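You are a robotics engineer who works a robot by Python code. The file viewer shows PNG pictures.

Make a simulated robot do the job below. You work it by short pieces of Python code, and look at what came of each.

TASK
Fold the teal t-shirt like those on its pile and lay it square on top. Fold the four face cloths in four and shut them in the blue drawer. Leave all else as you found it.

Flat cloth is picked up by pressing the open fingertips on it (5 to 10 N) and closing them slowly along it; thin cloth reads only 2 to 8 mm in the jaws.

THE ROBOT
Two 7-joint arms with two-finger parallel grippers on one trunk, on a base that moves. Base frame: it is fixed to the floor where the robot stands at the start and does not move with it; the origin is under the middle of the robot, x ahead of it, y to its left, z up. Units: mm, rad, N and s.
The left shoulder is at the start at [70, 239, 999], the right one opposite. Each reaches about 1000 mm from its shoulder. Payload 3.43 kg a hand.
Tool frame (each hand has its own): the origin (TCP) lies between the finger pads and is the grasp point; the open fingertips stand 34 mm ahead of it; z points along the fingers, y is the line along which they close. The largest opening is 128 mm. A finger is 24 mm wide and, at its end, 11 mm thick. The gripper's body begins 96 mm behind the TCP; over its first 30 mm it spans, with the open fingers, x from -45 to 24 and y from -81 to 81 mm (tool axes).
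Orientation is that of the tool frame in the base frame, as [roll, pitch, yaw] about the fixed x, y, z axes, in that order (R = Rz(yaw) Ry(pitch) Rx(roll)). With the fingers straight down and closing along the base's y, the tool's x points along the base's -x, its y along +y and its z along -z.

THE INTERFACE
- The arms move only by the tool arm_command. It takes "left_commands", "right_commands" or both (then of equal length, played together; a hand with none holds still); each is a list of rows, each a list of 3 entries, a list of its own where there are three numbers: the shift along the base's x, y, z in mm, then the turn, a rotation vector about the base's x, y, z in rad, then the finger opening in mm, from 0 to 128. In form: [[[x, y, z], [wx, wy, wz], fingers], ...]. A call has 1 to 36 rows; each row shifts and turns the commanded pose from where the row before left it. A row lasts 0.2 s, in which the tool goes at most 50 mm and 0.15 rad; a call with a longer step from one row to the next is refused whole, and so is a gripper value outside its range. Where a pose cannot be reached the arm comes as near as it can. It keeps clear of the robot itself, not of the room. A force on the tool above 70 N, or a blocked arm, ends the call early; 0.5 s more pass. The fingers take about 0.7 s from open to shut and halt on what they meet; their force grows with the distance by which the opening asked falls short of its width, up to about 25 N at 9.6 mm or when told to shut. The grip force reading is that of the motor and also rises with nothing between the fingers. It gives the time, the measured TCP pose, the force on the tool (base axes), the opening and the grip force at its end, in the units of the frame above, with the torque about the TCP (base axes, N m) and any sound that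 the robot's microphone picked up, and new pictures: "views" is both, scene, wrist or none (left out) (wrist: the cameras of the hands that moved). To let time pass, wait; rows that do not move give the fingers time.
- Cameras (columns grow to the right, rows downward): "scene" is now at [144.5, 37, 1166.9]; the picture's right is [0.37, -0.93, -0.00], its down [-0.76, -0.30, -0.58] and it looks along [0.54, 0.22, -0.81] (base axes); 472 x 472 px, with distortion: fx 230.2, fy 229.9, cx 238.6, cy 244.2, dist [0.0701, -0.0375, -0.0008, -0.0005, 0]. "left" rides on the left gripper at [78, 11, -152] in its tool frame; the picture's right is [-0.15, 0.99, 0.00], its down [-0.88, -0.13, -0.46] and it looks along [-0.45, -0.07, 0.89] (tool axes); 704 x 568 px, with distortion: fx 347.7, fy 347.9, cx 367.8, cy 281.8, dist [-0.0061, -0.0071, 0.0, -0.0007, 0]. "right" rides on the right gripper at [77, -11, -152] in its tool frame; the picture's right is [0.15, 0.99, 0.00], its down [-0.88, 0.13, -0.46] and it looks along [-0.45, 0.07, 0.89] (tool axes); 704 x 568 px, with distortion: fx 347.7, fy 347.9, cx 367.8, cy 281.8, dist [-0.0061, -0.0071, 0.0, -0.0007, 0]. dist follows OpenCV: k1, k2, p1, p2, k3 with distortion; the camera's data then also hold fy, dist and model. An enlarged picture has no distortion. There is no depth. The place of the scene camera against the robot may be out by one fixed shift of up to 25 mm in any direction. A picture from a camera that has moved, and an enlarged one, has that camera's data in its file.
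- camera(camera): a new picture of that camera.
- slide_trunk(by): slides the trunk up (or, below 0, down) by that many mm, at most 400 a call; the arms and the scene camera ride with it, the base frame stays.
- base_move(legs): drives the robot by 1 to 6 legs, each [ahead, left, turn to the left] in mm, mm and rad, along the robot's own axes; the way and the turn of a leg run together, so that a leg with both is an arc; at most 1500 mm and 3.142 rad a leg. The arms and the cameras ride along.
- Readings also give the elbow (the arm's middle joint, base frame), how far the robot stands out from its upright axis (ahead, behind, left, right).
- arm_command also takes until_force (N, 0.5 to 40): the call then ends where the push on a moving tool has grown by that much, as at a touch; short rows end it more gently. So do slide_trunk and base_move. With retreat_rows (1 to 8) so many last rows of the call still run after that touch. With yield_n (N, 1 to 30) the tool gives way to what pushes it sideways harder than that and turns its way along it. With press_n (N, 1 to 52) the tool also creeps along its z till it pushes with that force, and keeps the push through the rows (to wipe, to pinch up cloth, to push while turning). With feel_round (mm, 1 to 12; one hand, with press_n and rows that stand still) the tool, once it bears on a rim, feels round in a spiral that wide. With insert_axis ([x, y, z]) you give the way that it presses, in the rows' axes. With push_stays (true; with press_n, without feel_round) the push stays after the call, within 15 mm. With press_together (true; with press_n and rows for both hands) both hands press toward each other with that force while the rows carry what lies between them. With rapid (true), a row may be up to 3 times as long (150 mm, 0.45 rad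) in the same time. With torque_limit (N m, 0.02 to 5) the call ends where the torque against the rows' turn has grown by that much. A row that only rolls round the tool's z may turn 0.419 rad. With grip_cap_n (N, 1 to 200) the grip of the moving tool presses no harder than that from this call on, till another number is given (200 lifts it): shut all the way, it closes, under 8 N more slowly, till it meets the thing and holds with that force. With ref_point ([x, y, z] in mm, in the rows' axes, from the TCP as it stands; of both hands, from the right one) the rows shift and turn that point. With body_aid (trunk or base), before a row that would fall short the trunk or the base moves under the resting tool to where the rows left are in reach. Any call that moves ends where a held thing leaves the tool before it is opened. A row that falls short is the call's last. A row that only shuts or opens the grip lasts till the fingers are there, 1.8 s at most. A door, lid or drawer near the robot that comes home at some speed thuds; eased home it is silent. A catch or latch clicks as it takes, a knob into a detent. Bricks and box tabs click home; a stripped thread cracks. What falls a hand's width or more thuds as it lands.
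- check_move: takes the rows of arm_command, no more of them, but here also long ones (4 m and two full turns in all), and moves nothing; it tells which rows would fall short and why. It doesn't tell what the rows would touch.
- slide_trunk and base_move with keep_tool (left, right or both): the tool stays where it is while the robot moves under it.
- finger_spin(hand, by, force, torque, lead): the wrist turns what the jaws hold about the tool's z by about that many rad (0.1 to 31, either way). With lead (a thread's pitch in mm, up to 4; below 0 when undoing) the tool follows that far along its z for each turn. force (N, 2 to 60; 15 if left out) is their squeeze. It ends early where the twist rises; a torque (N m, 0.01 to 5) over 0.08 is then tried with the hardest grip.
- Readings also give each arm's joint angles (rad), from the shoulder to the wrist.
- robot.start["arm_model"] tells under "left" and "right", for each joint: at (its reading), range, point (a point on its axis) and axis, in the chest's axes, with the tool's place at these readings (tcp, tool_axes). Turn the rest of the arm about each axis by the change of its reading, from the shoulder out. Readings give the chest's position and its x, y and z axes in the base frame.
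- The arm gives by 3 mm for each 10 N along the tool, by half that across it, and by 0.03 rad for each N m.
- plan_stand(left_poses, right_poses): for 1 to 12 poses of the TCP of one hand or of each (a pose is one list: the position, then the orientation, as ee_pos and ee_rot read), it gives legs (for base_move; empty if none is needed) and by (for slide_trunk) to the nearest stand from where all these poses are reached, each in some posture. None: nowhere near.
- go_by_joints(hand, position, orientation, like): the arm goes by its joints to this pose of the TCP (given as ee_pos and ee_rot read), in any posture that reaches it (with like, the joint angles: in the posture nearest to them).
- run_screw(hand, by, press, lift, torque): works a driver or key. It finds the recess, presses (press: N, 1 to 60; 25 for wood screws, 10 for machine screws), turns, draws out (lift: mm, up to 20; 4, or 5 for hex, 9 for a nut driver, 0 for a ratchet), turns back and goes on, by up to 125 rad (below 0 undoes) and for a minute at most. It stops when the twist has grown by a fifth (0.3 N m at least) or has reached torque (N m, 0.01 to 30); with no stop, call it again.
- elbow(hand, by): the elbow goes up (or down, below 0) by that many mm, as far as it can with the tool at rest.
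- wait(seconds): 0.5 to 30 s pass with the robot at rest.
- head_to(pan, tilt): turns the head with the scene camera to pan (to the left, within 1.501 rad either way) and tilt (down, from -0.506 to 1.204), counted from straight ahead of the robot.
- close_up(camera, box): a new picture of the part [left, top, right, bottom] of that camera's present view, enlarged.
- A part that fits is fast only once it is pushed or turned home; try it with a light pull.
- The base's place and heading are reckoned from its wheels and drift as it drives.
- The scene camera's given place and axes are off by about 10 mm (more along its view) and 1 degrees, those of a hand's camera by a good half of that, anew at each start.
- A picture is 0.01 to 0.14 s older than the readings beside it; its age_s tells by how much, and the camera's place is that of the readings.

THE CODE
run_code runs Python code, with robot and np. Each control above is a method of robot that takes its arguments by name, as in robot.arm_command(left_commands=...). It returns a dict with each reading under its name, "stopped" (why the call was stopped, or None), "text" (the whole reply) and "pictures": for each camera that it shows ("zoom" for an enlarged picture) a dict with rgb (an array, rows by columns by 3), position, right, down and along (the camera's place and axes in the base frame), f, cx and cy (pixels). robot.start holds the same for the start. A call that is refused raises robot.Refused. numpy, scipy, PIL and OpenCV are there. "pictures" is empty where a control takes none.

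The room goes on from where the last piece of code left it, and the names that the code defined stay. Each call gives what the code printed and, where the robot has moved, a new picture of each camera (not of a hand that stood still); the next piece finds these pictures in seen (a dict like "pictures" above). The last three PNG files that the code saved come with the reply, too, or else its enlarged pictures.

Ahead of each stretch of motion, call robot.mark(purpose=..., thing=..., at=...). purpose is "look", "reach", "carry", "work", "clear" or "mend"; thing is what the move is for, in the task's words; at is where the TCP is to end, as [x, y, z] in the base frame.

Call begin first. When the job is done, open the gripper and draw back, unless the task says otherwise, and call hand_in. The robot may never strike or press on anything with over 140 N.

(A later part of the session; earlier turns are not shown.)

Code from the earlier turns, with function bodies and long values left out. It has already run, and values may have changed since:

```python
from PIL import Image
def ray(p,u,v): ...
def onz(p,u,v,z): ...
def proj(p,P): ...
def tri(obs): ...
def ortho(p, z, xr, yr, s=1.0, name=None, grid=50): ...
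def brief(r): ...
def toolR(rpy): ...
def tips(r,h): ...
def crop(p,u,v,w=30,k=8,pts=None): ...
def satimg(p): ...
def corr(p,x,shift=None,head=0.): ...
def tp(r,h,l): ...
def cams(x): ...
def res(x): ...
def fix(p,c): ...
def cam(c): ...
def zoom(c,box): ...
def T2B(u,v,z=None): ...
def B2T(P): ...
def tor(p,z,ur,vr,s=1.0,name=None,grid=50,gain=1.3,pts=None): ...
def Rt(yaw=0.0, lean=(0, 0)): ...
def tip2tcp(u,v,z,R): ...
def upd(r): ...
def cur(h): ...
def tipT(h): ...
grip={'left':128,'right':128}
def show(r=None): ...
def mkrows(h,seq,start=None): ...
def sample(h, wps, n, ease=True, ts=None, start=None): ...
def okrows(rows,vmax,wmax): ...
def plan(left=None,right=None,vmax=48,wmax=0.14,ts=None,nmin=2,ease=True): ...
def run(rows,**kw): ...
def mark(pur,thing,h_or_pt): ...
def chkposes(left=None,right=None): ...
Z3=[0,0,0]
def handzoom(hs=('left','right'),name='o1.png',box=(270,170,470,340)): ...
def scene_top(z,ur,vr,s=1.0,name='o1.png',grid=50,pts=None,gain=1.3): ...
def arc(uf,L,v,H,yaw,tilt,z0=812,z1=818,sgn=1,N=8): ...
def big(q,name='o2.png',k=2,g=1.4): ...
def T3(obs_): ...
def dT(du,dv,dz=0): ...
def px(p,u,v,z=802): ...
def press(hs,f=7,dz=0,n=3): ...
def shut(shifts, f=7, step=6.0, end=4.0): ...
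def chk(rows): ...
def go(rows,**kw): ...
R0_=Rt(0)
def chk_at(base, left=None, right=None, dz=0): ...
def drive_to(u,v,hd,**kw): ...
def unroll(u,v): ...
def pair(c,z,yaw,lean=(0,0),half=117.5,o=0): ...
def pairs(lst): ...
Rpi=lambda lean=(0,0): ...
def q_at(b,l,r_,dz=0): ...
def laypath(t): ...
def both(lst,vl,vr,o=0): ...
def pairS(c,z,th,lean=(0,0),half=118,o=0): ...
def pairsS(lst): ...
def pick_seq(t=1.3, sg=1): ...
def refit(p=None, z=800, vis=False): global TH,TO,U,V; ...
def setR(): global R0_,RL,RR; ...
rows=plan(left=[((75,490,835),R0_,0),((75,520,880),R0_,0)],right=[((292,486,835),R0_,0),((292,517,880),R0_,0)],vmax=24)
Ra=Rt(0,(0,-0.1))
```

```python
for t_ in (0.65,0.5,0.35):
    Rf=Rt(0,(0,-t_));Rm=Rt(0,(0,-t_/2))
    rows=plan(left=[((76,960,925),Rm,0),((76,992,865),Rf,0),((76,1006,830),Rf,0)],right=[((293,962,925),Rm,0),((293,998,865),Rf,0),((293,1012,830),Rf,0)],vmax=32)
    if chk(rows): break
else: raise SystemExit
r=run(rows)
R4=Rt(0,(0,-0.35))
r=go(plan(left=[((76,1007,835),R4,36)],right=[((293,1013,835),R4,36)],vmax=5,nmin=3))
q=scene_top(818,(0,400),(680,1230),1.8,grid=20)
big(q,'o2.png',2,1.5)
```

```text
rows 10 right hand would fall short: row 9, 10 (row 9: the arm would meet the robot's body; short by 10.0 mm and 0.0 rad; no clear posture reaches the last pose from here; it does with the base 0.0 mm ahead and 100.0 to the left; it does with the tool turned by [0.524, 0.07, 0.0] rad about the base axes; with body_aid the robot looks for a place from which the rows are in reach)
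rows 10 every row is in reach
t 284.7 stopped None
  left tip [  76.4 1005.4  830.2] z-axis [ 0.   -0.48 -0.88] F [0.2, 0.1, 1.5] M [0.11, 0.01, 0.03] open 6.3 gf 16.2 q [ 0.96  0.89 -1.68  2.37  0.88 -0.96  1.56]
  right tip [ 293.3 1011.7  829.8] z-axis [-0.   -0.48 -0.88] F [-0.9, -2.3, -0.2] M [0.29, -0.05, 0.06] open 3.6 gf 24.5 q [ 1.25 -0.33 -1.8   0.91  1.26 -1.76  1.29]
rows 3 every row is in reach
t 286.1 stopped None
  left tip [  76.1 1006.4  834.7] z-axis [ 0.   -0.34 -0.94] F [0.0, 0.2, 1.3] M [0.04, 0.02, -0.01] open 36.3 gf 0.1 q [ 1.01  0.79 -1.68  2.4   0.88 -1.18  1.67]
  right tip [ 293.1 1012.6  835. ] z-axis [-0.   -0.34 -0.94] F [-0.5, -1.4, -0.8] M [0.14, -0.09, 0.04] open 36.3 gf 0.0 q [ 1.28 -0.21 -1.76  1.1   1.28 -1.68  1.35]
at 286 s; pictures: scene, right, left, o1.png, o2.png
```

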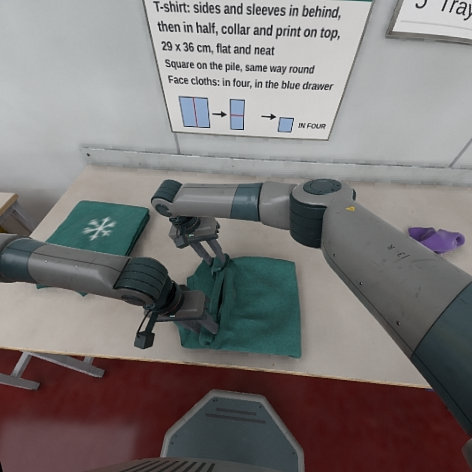

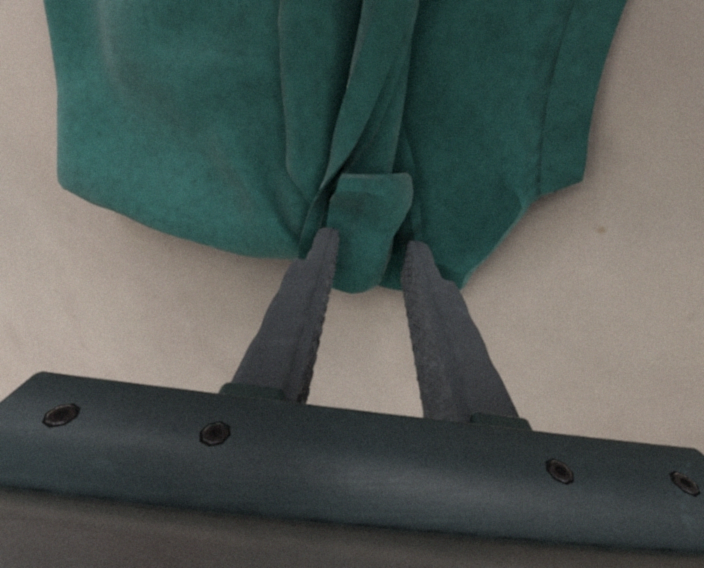

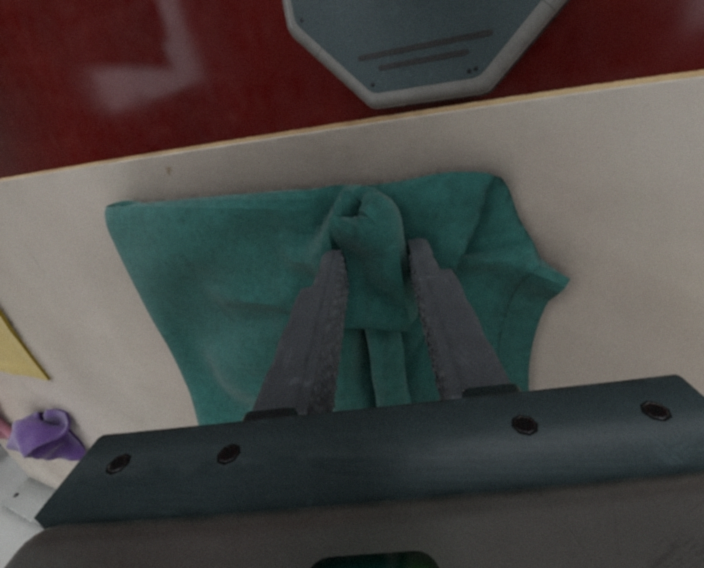

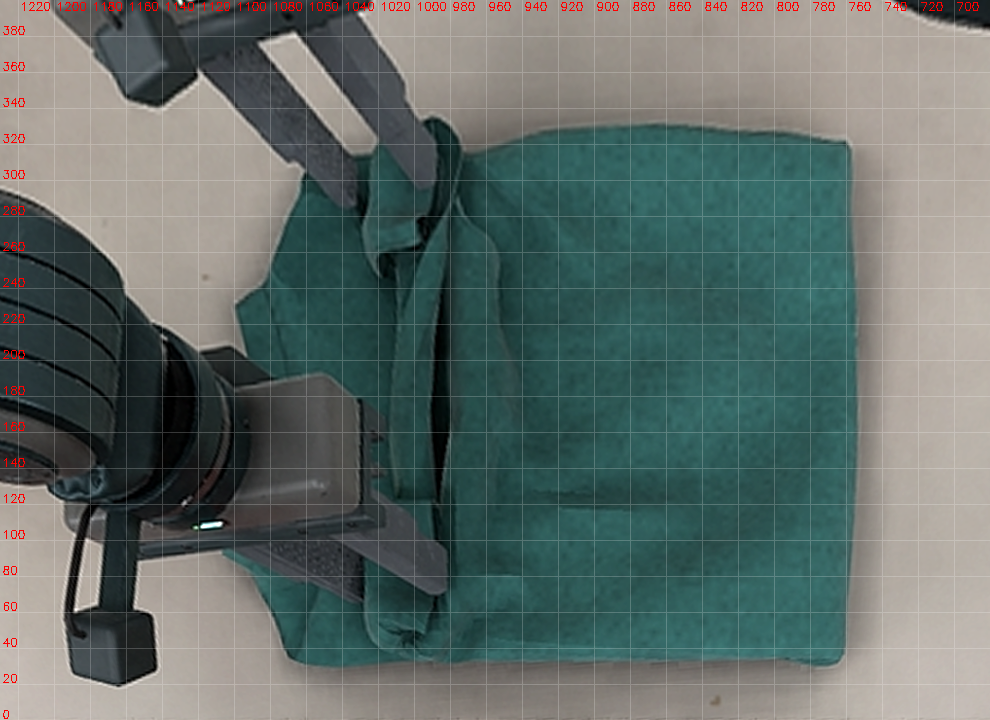

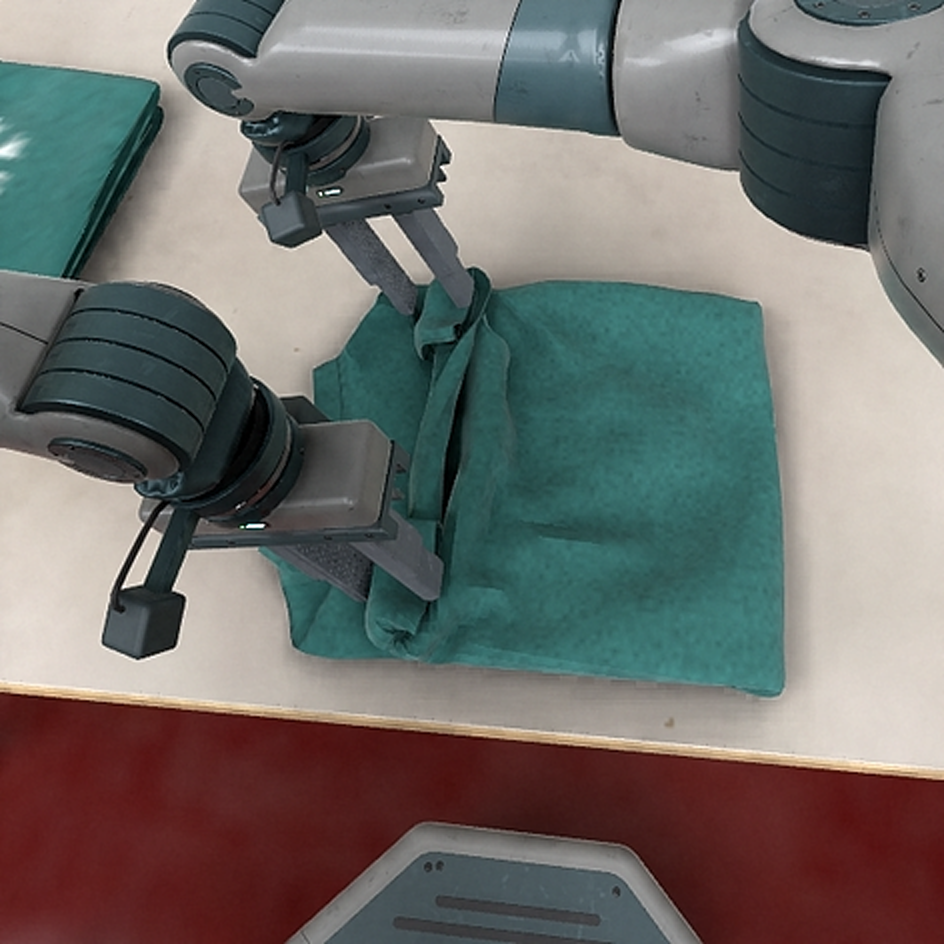

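```python
mark('mend','teal t-shirt',(108,1090,814))
rows=plan(left=[((85,995,865),R0_,30),((106,935,855),R0_,14),((108,922,816),R0_,14)],right=[((290,1000,868),R0_,30),((286,935,858),R0_,14),((284,922,816),R0_,14)],vmax=30,ts=[1,2,2.8])
r=go(rows)
rows=plan(left=[((108,1000,814),R0_,14),((108,1080,813),R0_,14),((108,1090,865),R0_,30)],right=[((284,1000,814),R0_,14),((284,1075,813),R0_,14),((290,1080,865),R0_,30)],vmax=20,ts=[1.3,2.6,3.4],ease=False)
r=go(rows)
q=scene_top(814,(0,400),(680,1230),1.8,grid=20)
big(q,'o2.png',2,1.5)
```

```text
rows 10 every row is in reach
t 289.5 stopped None
  left tip [107.1 922.1 815.7] z-axis [ 0.  0. -1.] F [0.1, -1.0, 1.6] M [0.11, -0.02, 0.01] open 14.3 gf 0.0 q [ 1.1   0.31 -1.73  2.12  1.03 -1.56  1.86]
  right tip [284.5 921.7 815.8] z-axis [ 0. -0. -1.] F [0.3, -0.2, 0.5] M [-0.03, 0.06, 0.0] open 13.4 gf 0.1 q [ 1.21  0.24 -1.65  1.59  1.21 -1.42  1.38]
rows 16 every row is in reach
t 294.0 stopped None
  left tip [ 109.  1090.3  865. ] z-axis [-0.01  0.   -1.  ] F [0.0, 0.1, 0.1] M [-0.02, -0.01, 0.01] open 29.6 gf 0.0 q [ 1.21  0.76 -1.73  2.38  1.1  -1.49  1.67]
  right tip [ 289.6 1080.4  865.1] z-axis [-0.  0. -1.] F [0.1, 0.1, -0.5] M [-0.03, 0.02, -0.03] open 30.2 gf 0.0 q [ 1.26 -0.12 -1.59  1.27  1.27 -1.49  1.39]
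at 294 s; pictures: scene, right, left, o1.png, o2.png
```

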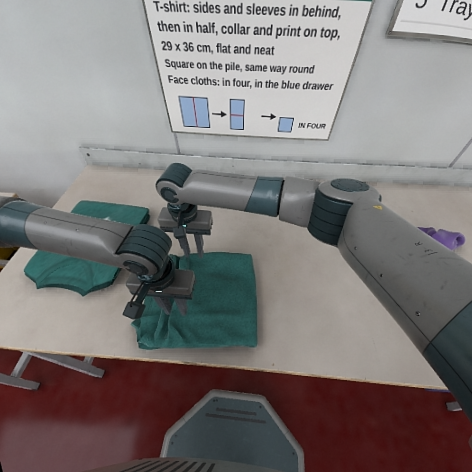

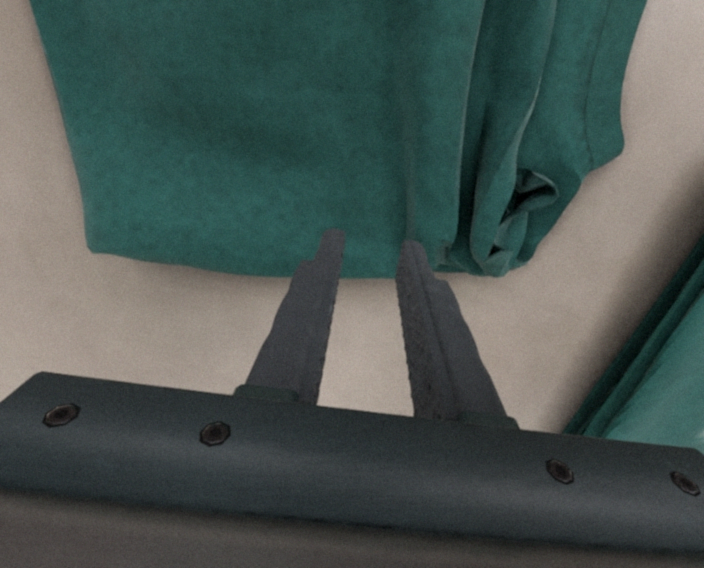

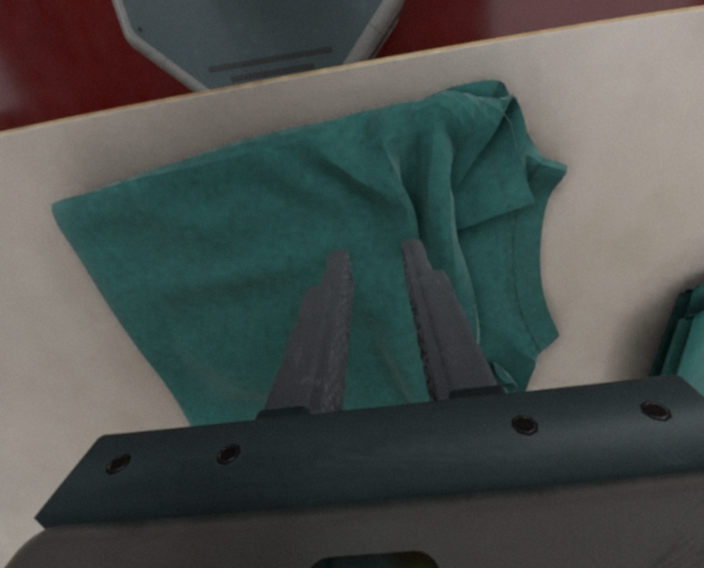

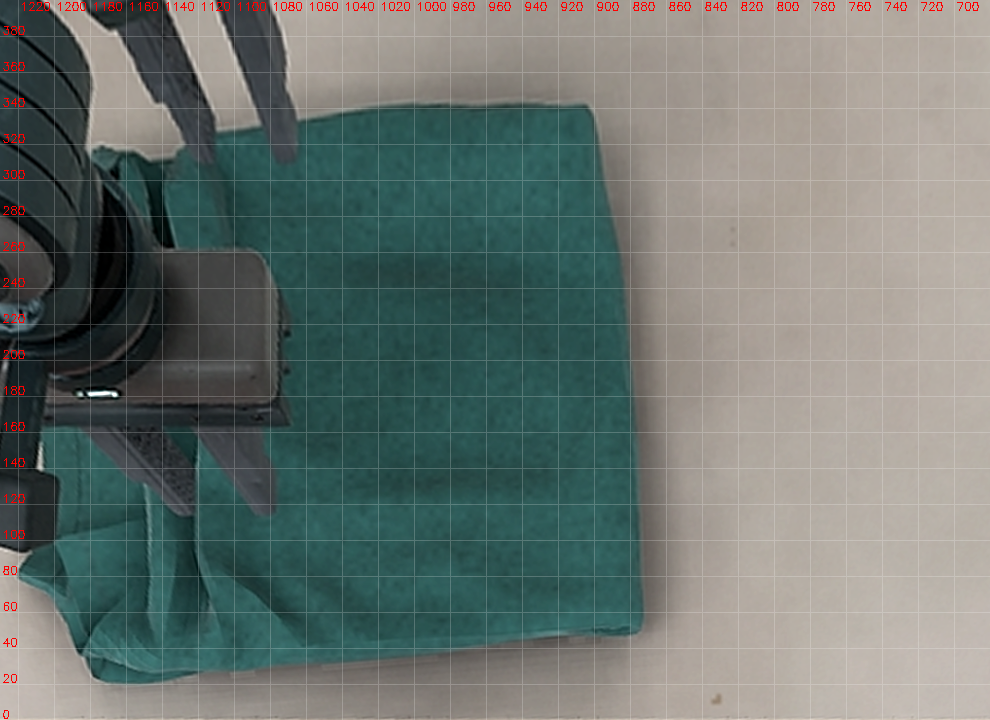

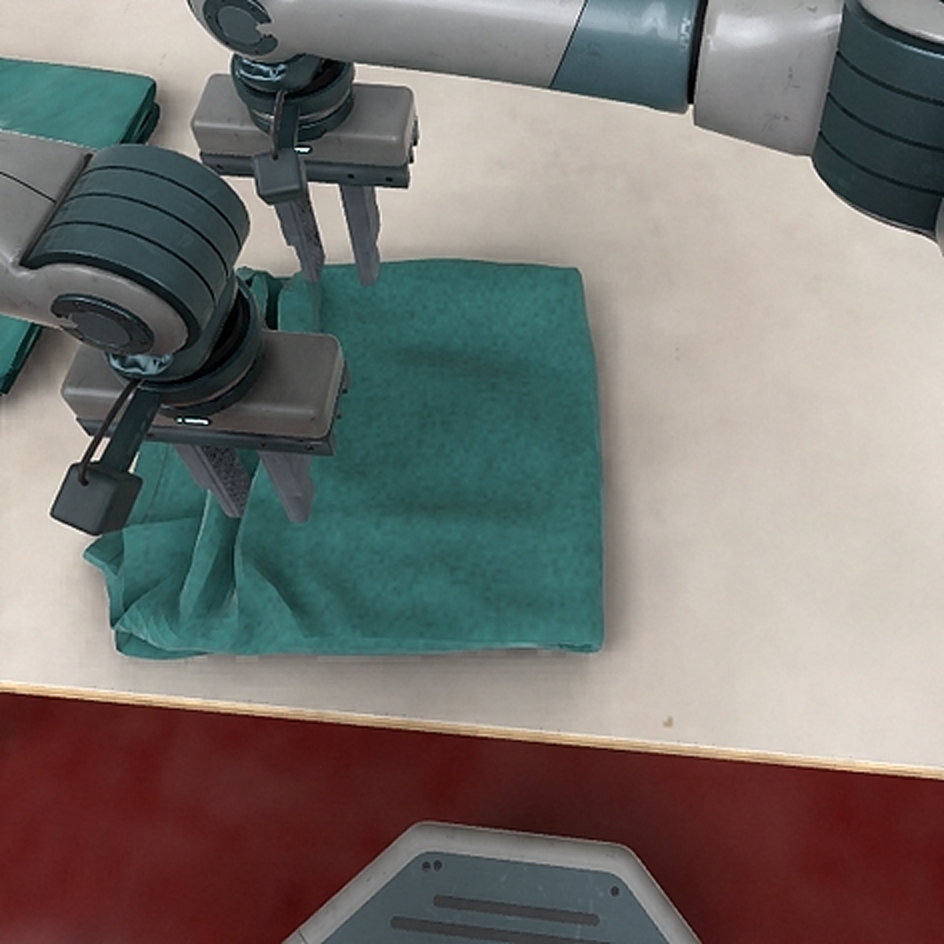

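```python
big(zoom('left',(330,50,620,400)),'o1.png',1.4,1.9)
big(zoom('right',(380,0,680,300)),'o2.png',1.4,1.9)
a=tor(cam('left'),814,(0,360),(1040,1260),2.4,None,20,1.8);b=tor(cam('right'),814,(0,360),(1040,1260),2.4,None,20,1.8)
Image.fromarray(np.hstack([a,b])).save('o3.png')
```

```text
at 294 s; pictures: o1.png, o2.png, o3.png
```

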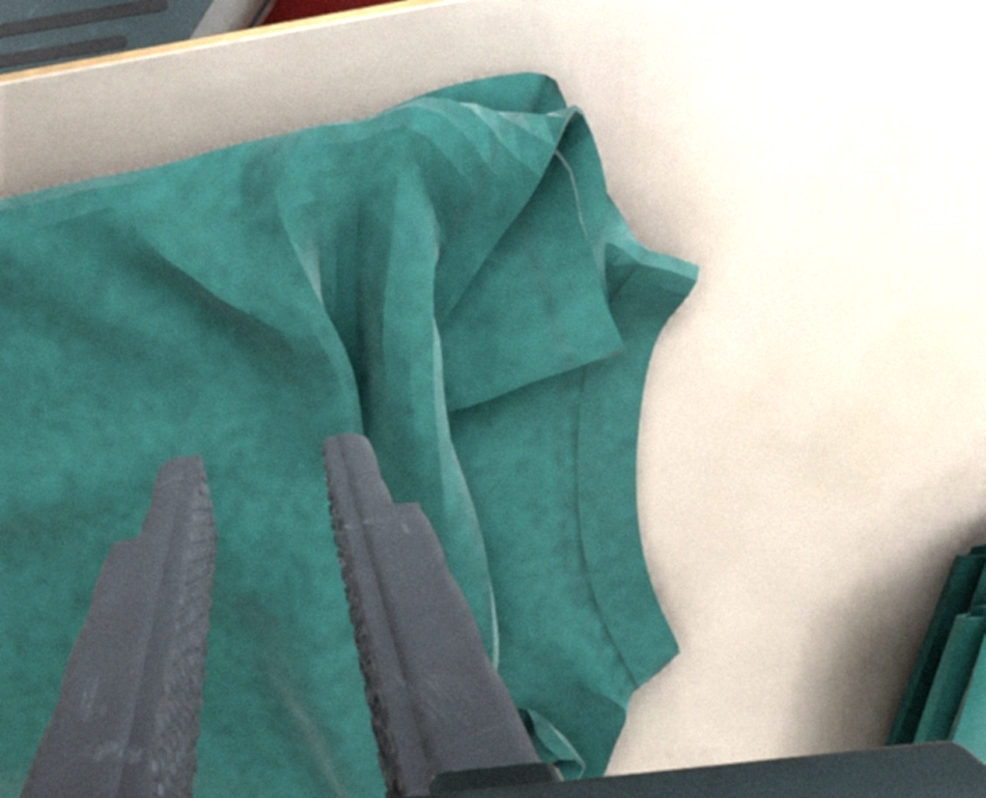

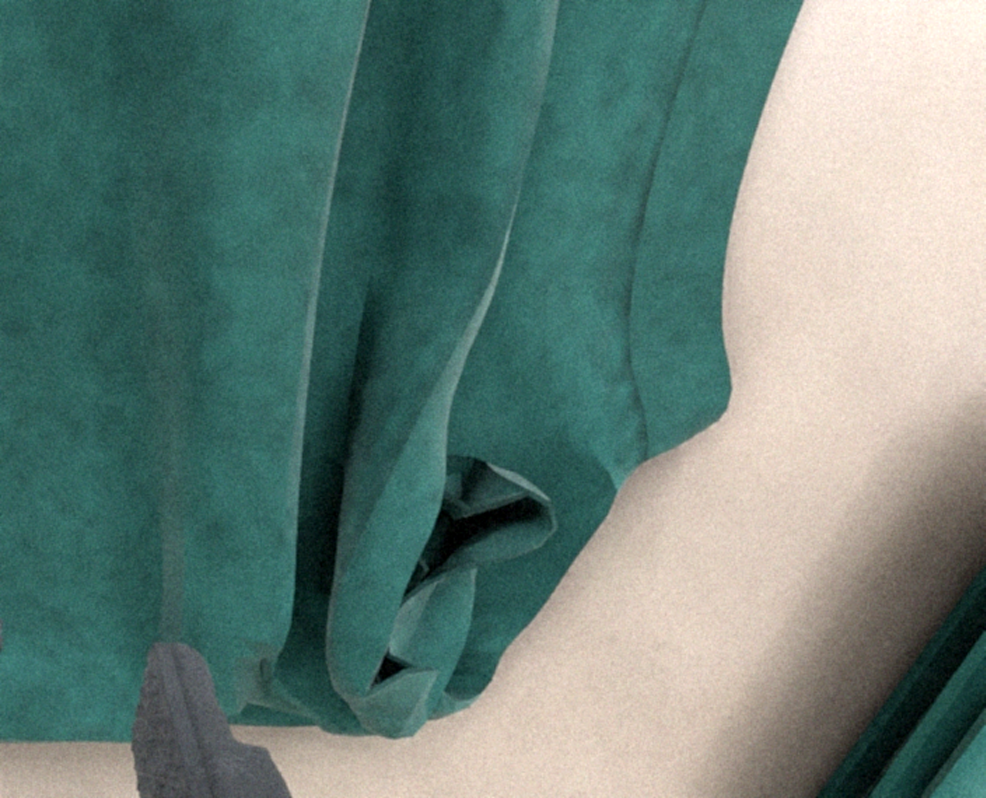

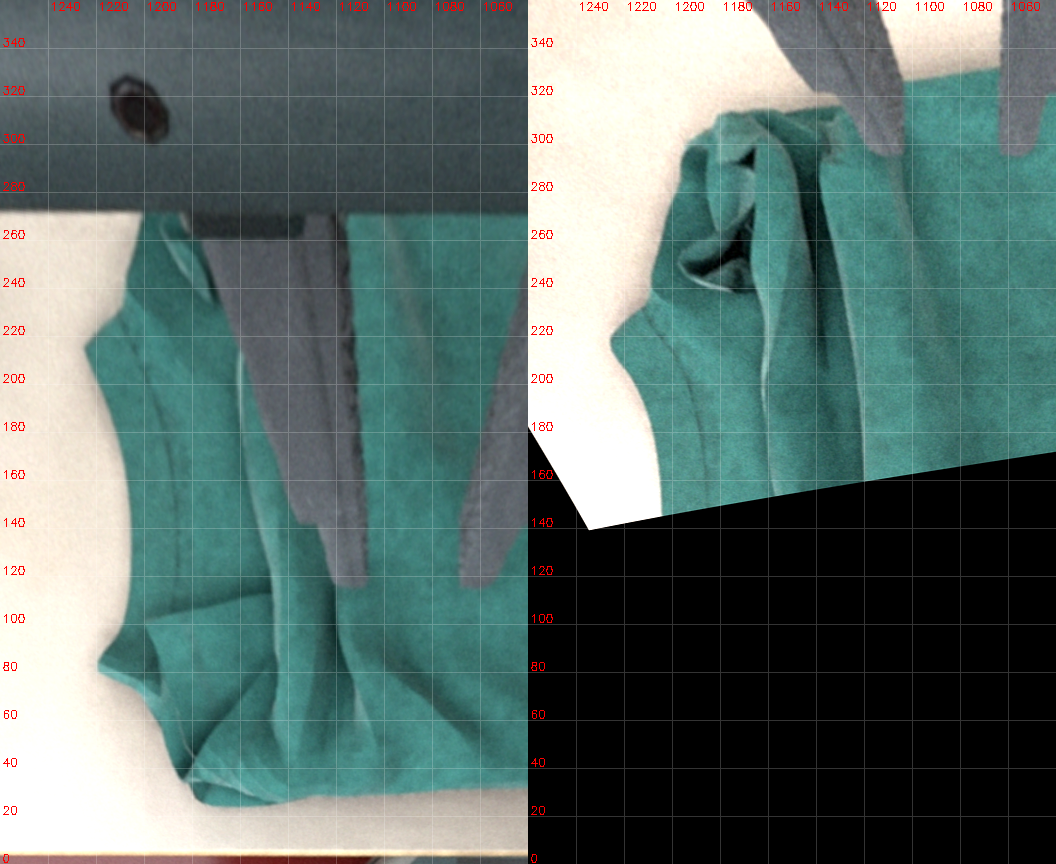

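```python
mark('mend','teal t-shirt',(185,1210,811))
rows=plan(left=[((130,1098,862),R0_,14),((175,1098,850),R0_,14),((182,1098,820),R0_,14)],right=[((290,960,872),R0_,14),((205,918,852),R0_,14),((200,918,820),R0_,14)],vmax=36,ts=[1.5,2.6,3.3])
r=go(rows)
r=run({'right':[[[0,0,-6],Z3,14]]+[[Z3,Z3,14]]*4},press_n=12,push_stays=True)
def stroke(h,du,dv,f=3,dz=6,step=18):
    n=int(np.ceil(np.hypot(du,dv)/step))
    return run({h:[[[0,0,-dz],Z3,grip[h]]]+[[Z3,Z3,grip[h]]]*2+[[dT(du/n,dv/n),Z3,grip[h]]]*n},press_n=f)
r=stroke('left',0,112,f=3,dz=8)
t=tipT('left')
r=go(plan(left=[((t[0]+10,t[1],850),R0_,14),((260,1120,860),R0_,14),((275,1100,845),R0_,14)],vmax=36))
q=scene_top(814,(0,400),(780,1330),1.8,grid=20)
big(zoom('left',(330,0,680,330)),'o2.png',1.4,1.9)
```

```text
rows 13 every row is in reach
t 297.1 stopped None
  left tip [ 181.6 1097.3  820.2] z-axis [ 0. -0. -1.] F [-0.2, -0.6, 1.3] M [0.11, -0.04, 0.01] open 13.7 gf 0.1 q [ 1.2   0.75 -1.74  2.13  1.1  -1.37  1.47]
  right tip [199.6 917.  820.6] z-axis [ 0.   -0.01 -1.  ] F [0.1, 0.2, -0.2] M [-0.06, 0.0, -0.03] open 14.3 gf 0.1 q [ 1.18  0.28 -1.68  1.86  1.14 -1.49  1.6 ]
t 298.3 stopped None
  left tip [ 181.1 1097.3  820.4] z-axis [ 0.01 -0.   -1.  ] F [0.2, -0.6, 0.9] M [0.11, 0.0, 0.01] open 13.7 gf 0.4 q [ 1.19  0.75 -1.74  2.13  1.1  -1.37  1.47]
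  right tip [199.6 917.4 804.9] z-axis [ 0. -0. -1.] F [0.3, -2.5, 13.7] M [0.15, 0.09, -0.02] open 14.3 gf 0.1 q [ 1.15  0.28 -1.69  1.84  1.11 -1.46  1.59]
t 301.1 stopped None
  left tip [ 181.  1209.6  813.2] z-axis [ 0.01 -0.   -1.  ] F [0.0, -1.1, 0.7] M [0.19, 0.0, 0.01] open 13.7 gf 0.1 q [ 1.18  1.   -1.73  2.12  1.11 -1.27  1.22]
  right tip [199.7 917.4 804.9] z-axis [ 0. -0. -1.] F [-0.2, -1.9, 12.3] M [0.03, 0.1, -0.01] open 14.1 gf 0.0 q [ 1.15  0.28 -1.69  1.84  1.11 -1.47  1.58]
rows 8 every row is in reach
t 303.4 stopped None
  left tip [ 275.3 1100.   844.9] z-axis [-0.01  0.   -1.  ] F [-0.1, -0.2, 0.3] M [0.04, -0.02, 0.02] open 13.7 gf 0.0 q [ 1.26  0.69 -1.66  1.87  1.25 -1.38  1.24]
  right tip [199.7 917.4 804.9] z-axis [ 0. -0. -1.] F [-0.3, -1.8, 11.9] M [0.03, 0.03, -0.02] open 14.1 gf 0.0 q [ 1.15  0.28 -1.69  1.84  1.11 -1.46  1.59]
at 303 s; pictures: scene, right, left, o1.png, o2.png
```

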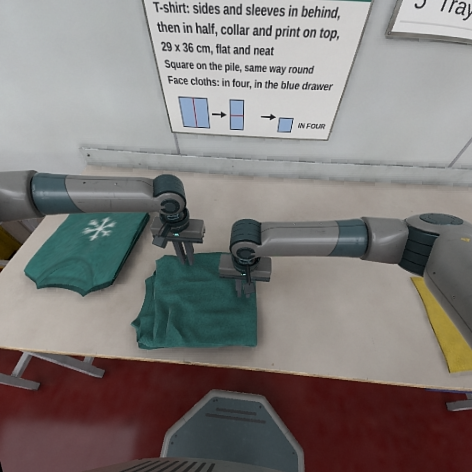

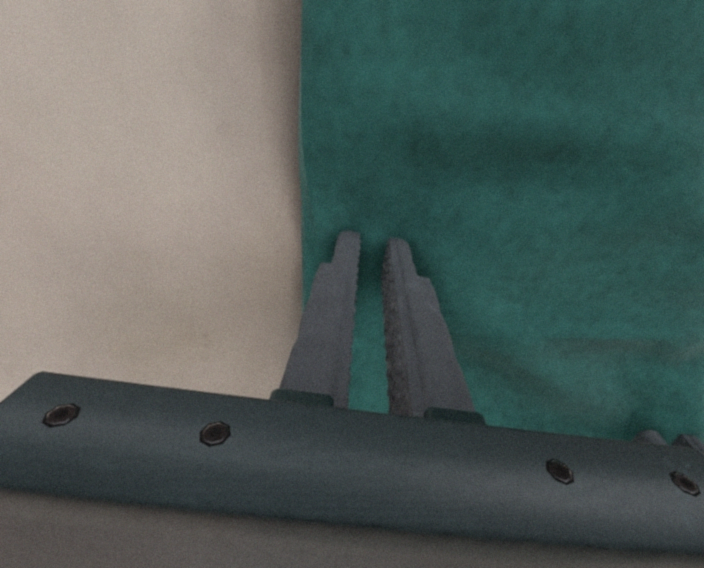

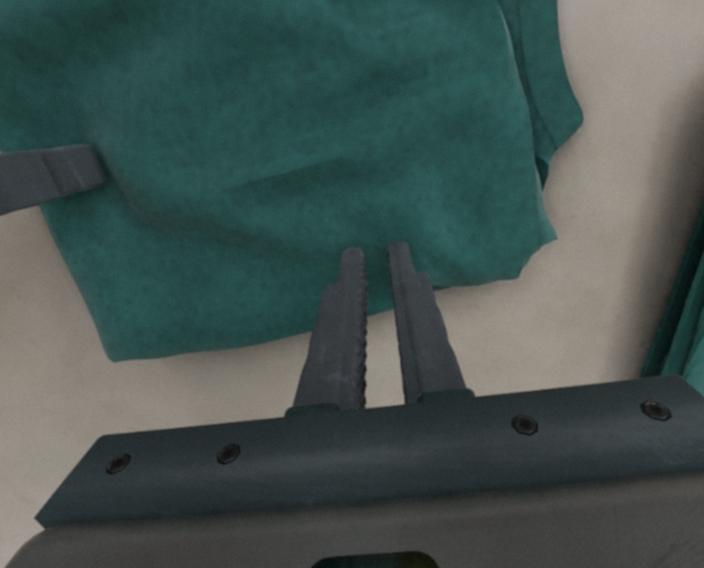

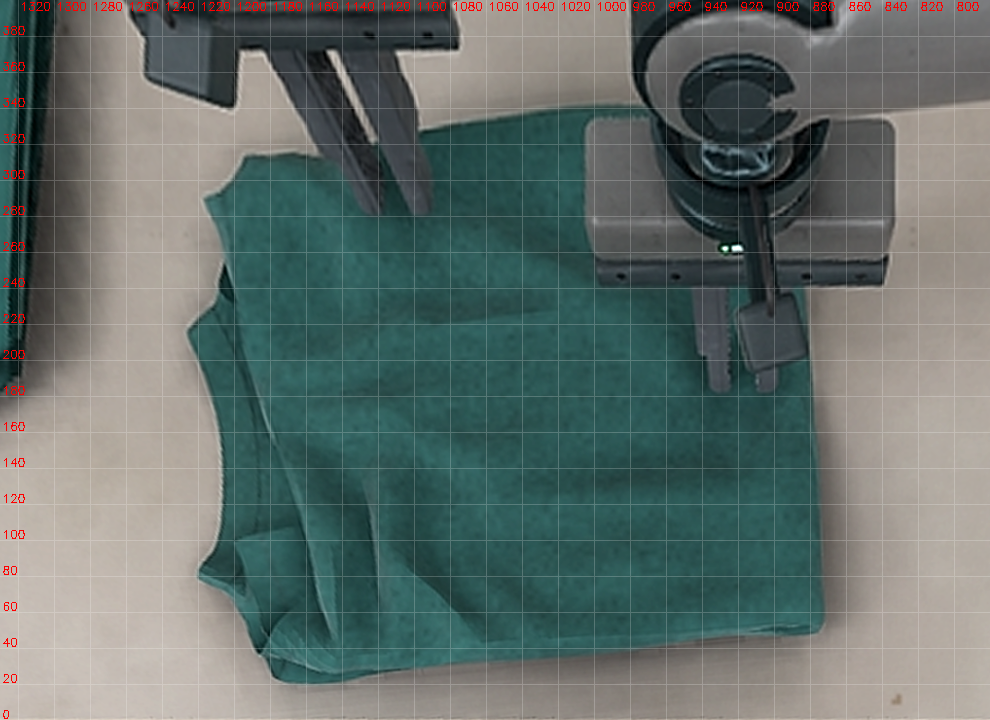

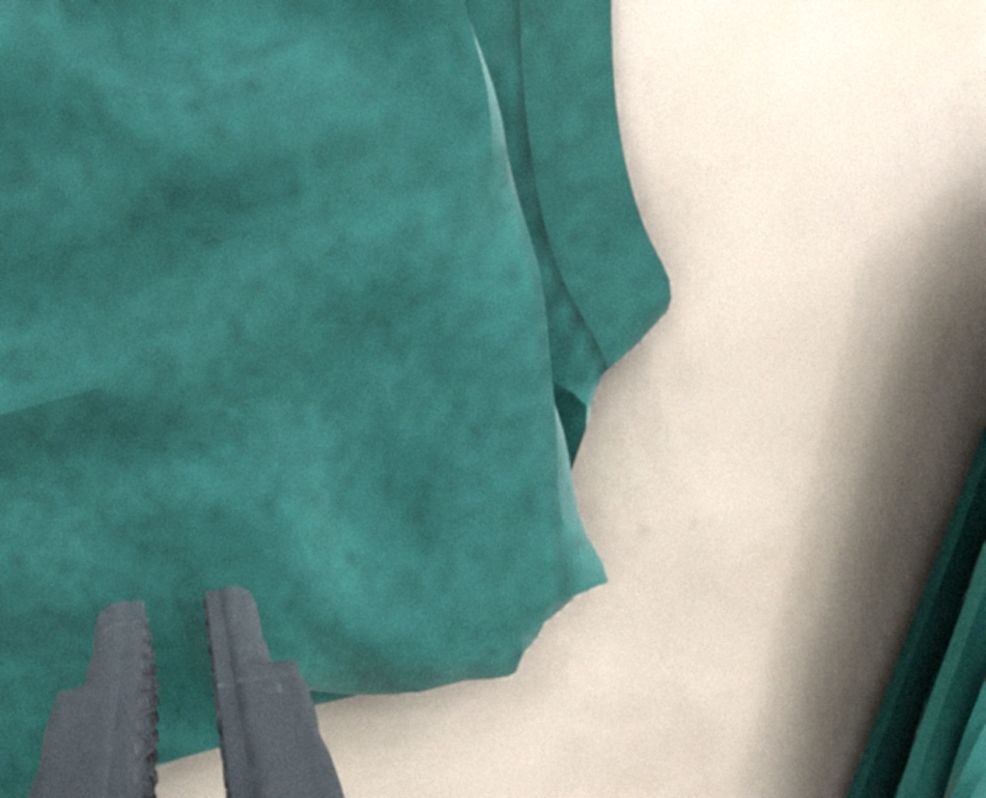

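```python
import inspect
show()
```

```text
t 303.4 stopped None
  left tip [ 275.3 1100.   844.9] z-axis [-0.01  0.   -1.  ] F [-0.1, -0.2, 0.3] M [0.04, -0.02, 0.02] open 13.7 gf 0.0 q [ 1.26  0.69 -1.66  1.87  1.25 -1.38  1.24]
  right tip [199.7 917.4 804.9] z-axis [ 0. -0. -1.] F [-0.3, -1.8, 11.9] M [0.03, 0.03, -0.02] open 14.1 gf 0.0 q [ 1.15  0.28 -1.69  1.84  1.11 -1.46  1.59]
at 303 s; pictures: none, as the robot has not moved
```

```python
scene_top(803,(-100,600),(700,1700),s=1.0,name='o1.png')
from PIL import Image
pl=cam('left'); Image.fromarray(pl['rgb']).save('o2.png')
ps=cam('scene'); big(ps,'o3.png',2,1.2)
```

```text
at 303 s; pictures: o1.png, o2.png, o3.png
```

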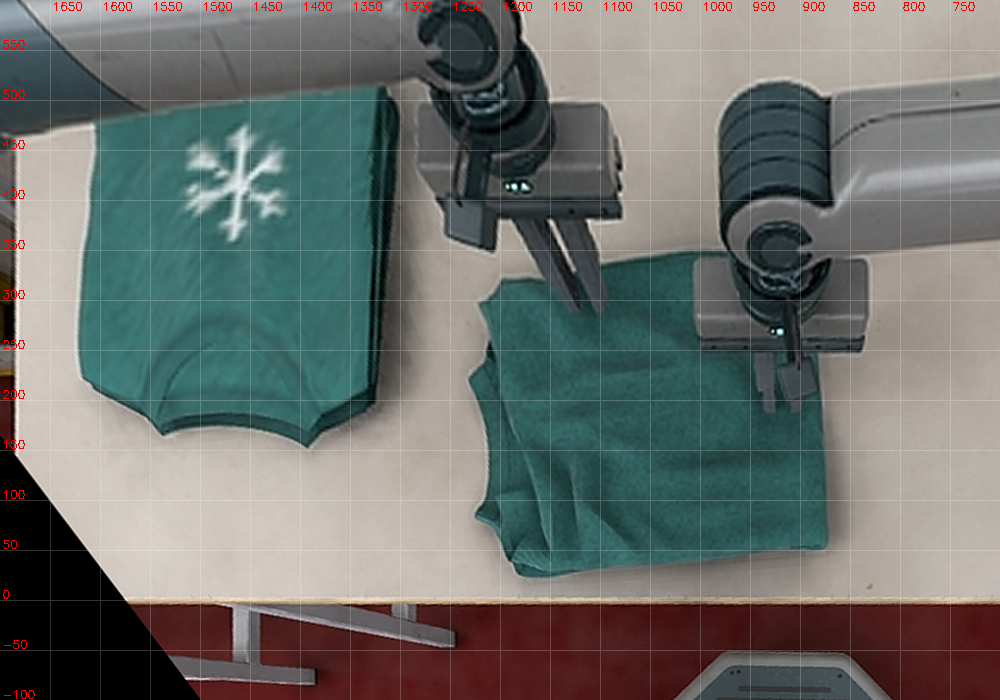

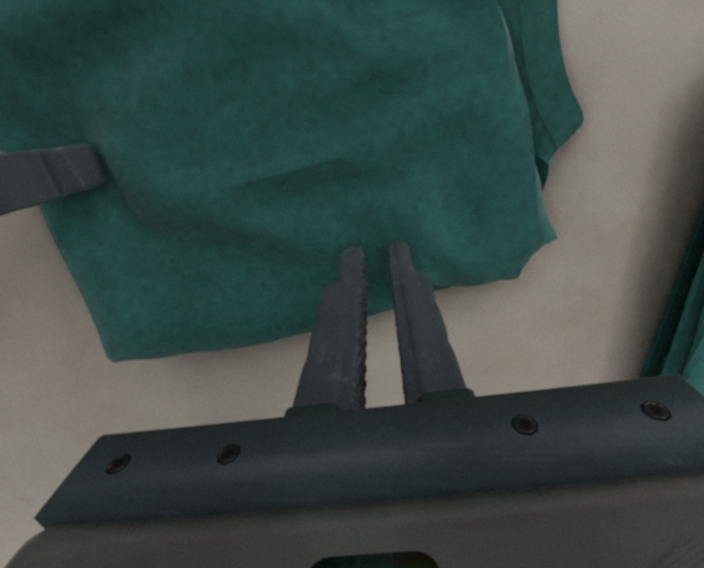

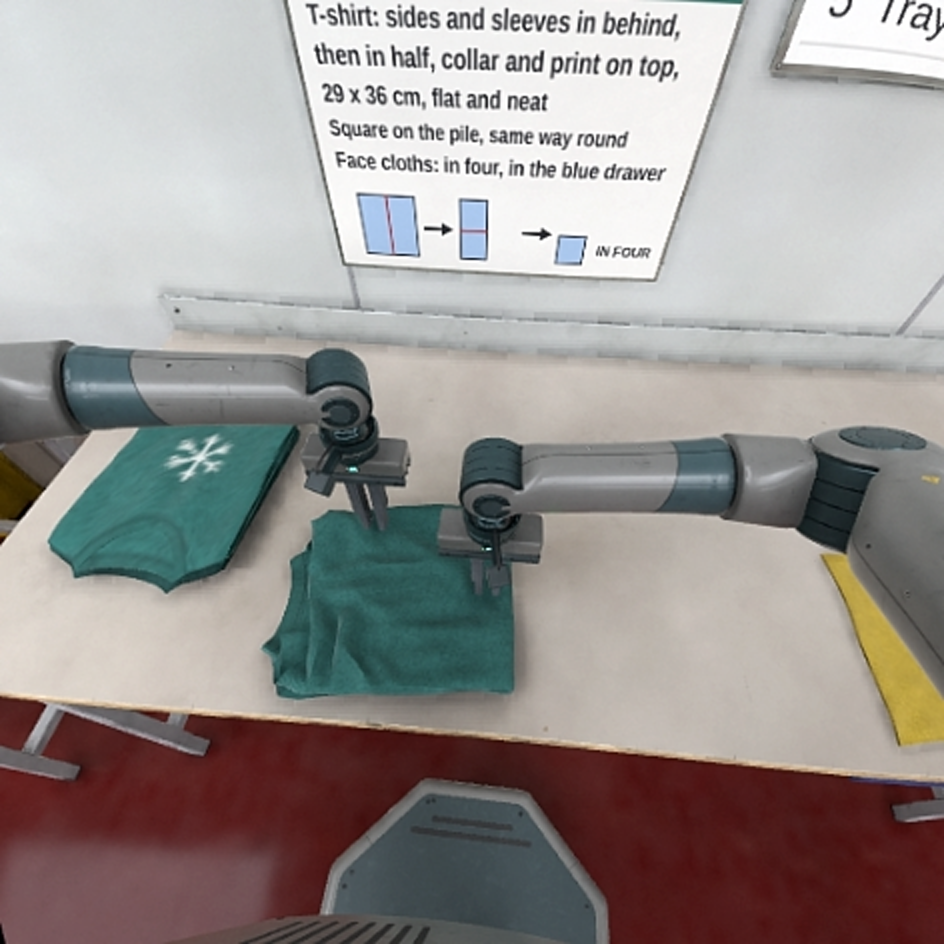

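```python
q=scene_top(808,(-10,260),(1020,1280),s=3.5,name='o1.png',gain=1.7)
big(q,'o2.png',2,1.6)
```

```text
at 303 s; pictures: o1.png, o2.png
```

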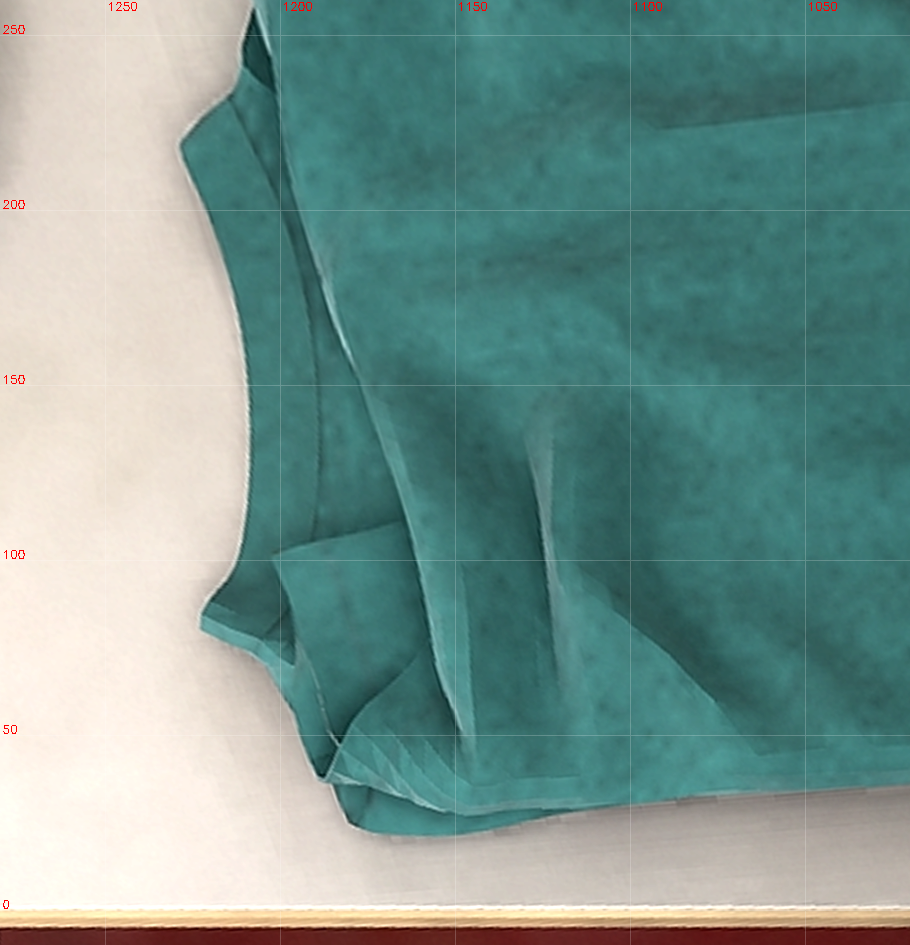

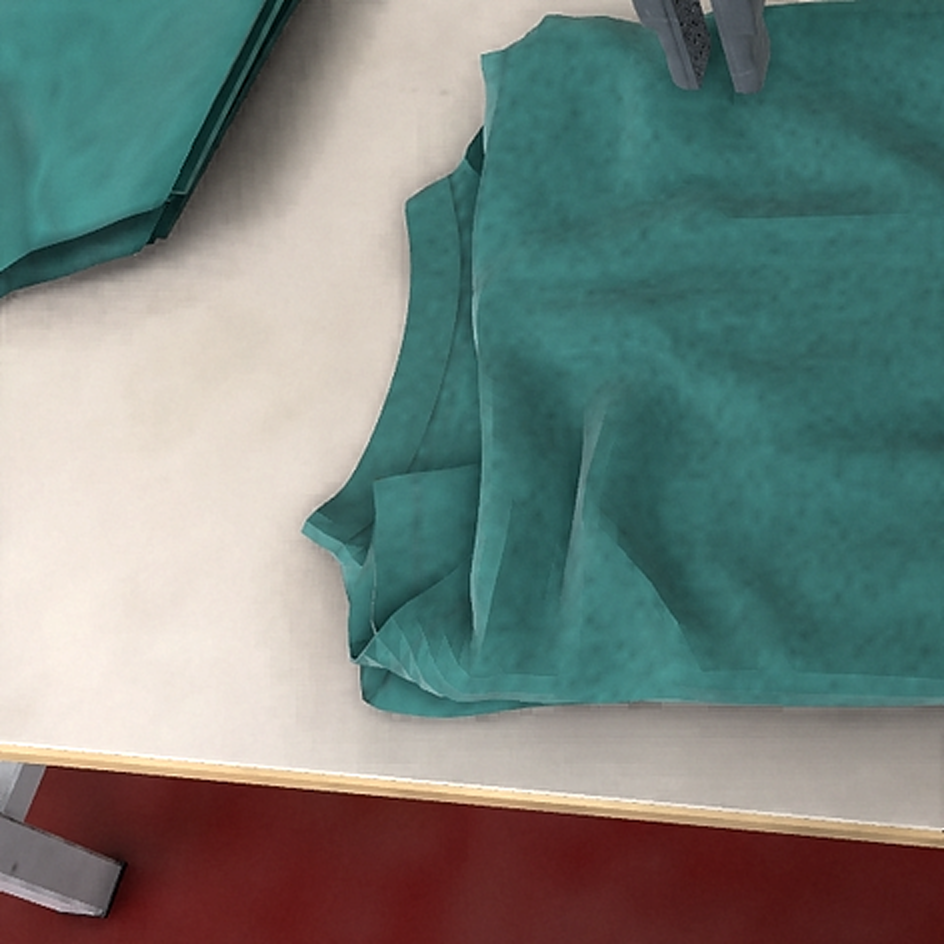

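```python
mark('work','teal t-shirt: smooth the hem',(72,1190,813))
R0=Rt(0)
r=go(plan(left=[((130,1080,842),R0,14),((88,1082,815),R0,14)],vmax=45))
r=go(plan(left=[((86,1100,813),R0,14),((72,1188,813),R0,14)],vmax=16,ease=False))
r=go(plan(left=[((80,1186,835),R0,14),((130,1150,850),R0,14)],vmax=35))
q=scene_top(808,(-20,400),(830,1280),s=2,name='o1.png',gain=1.6)
```

```text
rows 5 every row is in reach
t 305.6 stopped None
  left tip [  88.  1082.6  815. ] z-axis [ 0.  0. -1.] F [0.1, -0.8, 0.8] M [0.08, -0.06, -0.01] open 13.7 gf 0.0 q [ 1.09  0.73 -1.77  2.35  0.95 -1.48  1.7 ]
  right tip [199.7 917.4 804.9] z-axis [ 0. -0. -1.] F [-0.3, -1.7, 12.1] M [0.04, 0.06, -0.01] open 14.1 gf 0.1 q [ 1.15  0.28 -1.69  1.84  1.11 -1.46  1.58]
rows 7 every row is in reach
t 307.5 stopped None
  left tip [  71.7 1187.9  813.1] z-axis [ 0.   -0.01 -1.  ] F [-0.1, -1.4, 2.6] M [0.02, -0.15, 0.02] open 13.9 gf 0.9 q [ 1.1   1.04 -1.83  2.4   0.9  -1.33  1.5 ]
  right tip [199.5 917.8 804.9] z-axis [ 0. -0. -1.] F [-0.4, -1.8, 12.3] M [0.16, 0.09, -0.01] open 14.1 gf 0.1 q [ 1.15  0.28 -1.69  1.83  1.11 -1.46  1.58]
rows 3 every row is in reach
t 309.0 stopped None
  left tip [ 129.8 1150.2  849.4] z-axis [-0.  0. -1.] F [0.2, 0.2, 0.3] M [-0.05, 0.02, -0.01] open 13.7 gf 0.1 q [ 1.2   0.92 -1.74  2.32  1.09 -1.4   1.48]
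  right tip [199.6 917.7 804.9] z-axis [ 0. -0. -1.] F [-0.2, -1.4, 11.5] M [0.04, 0.16, -0.02] open 14.1 gf 0.0 q [ 1.15  0.28 -1.69  1.84  1.11 -1.46  1.58]
at 309 s; pictures: scene, left, o1.png
```

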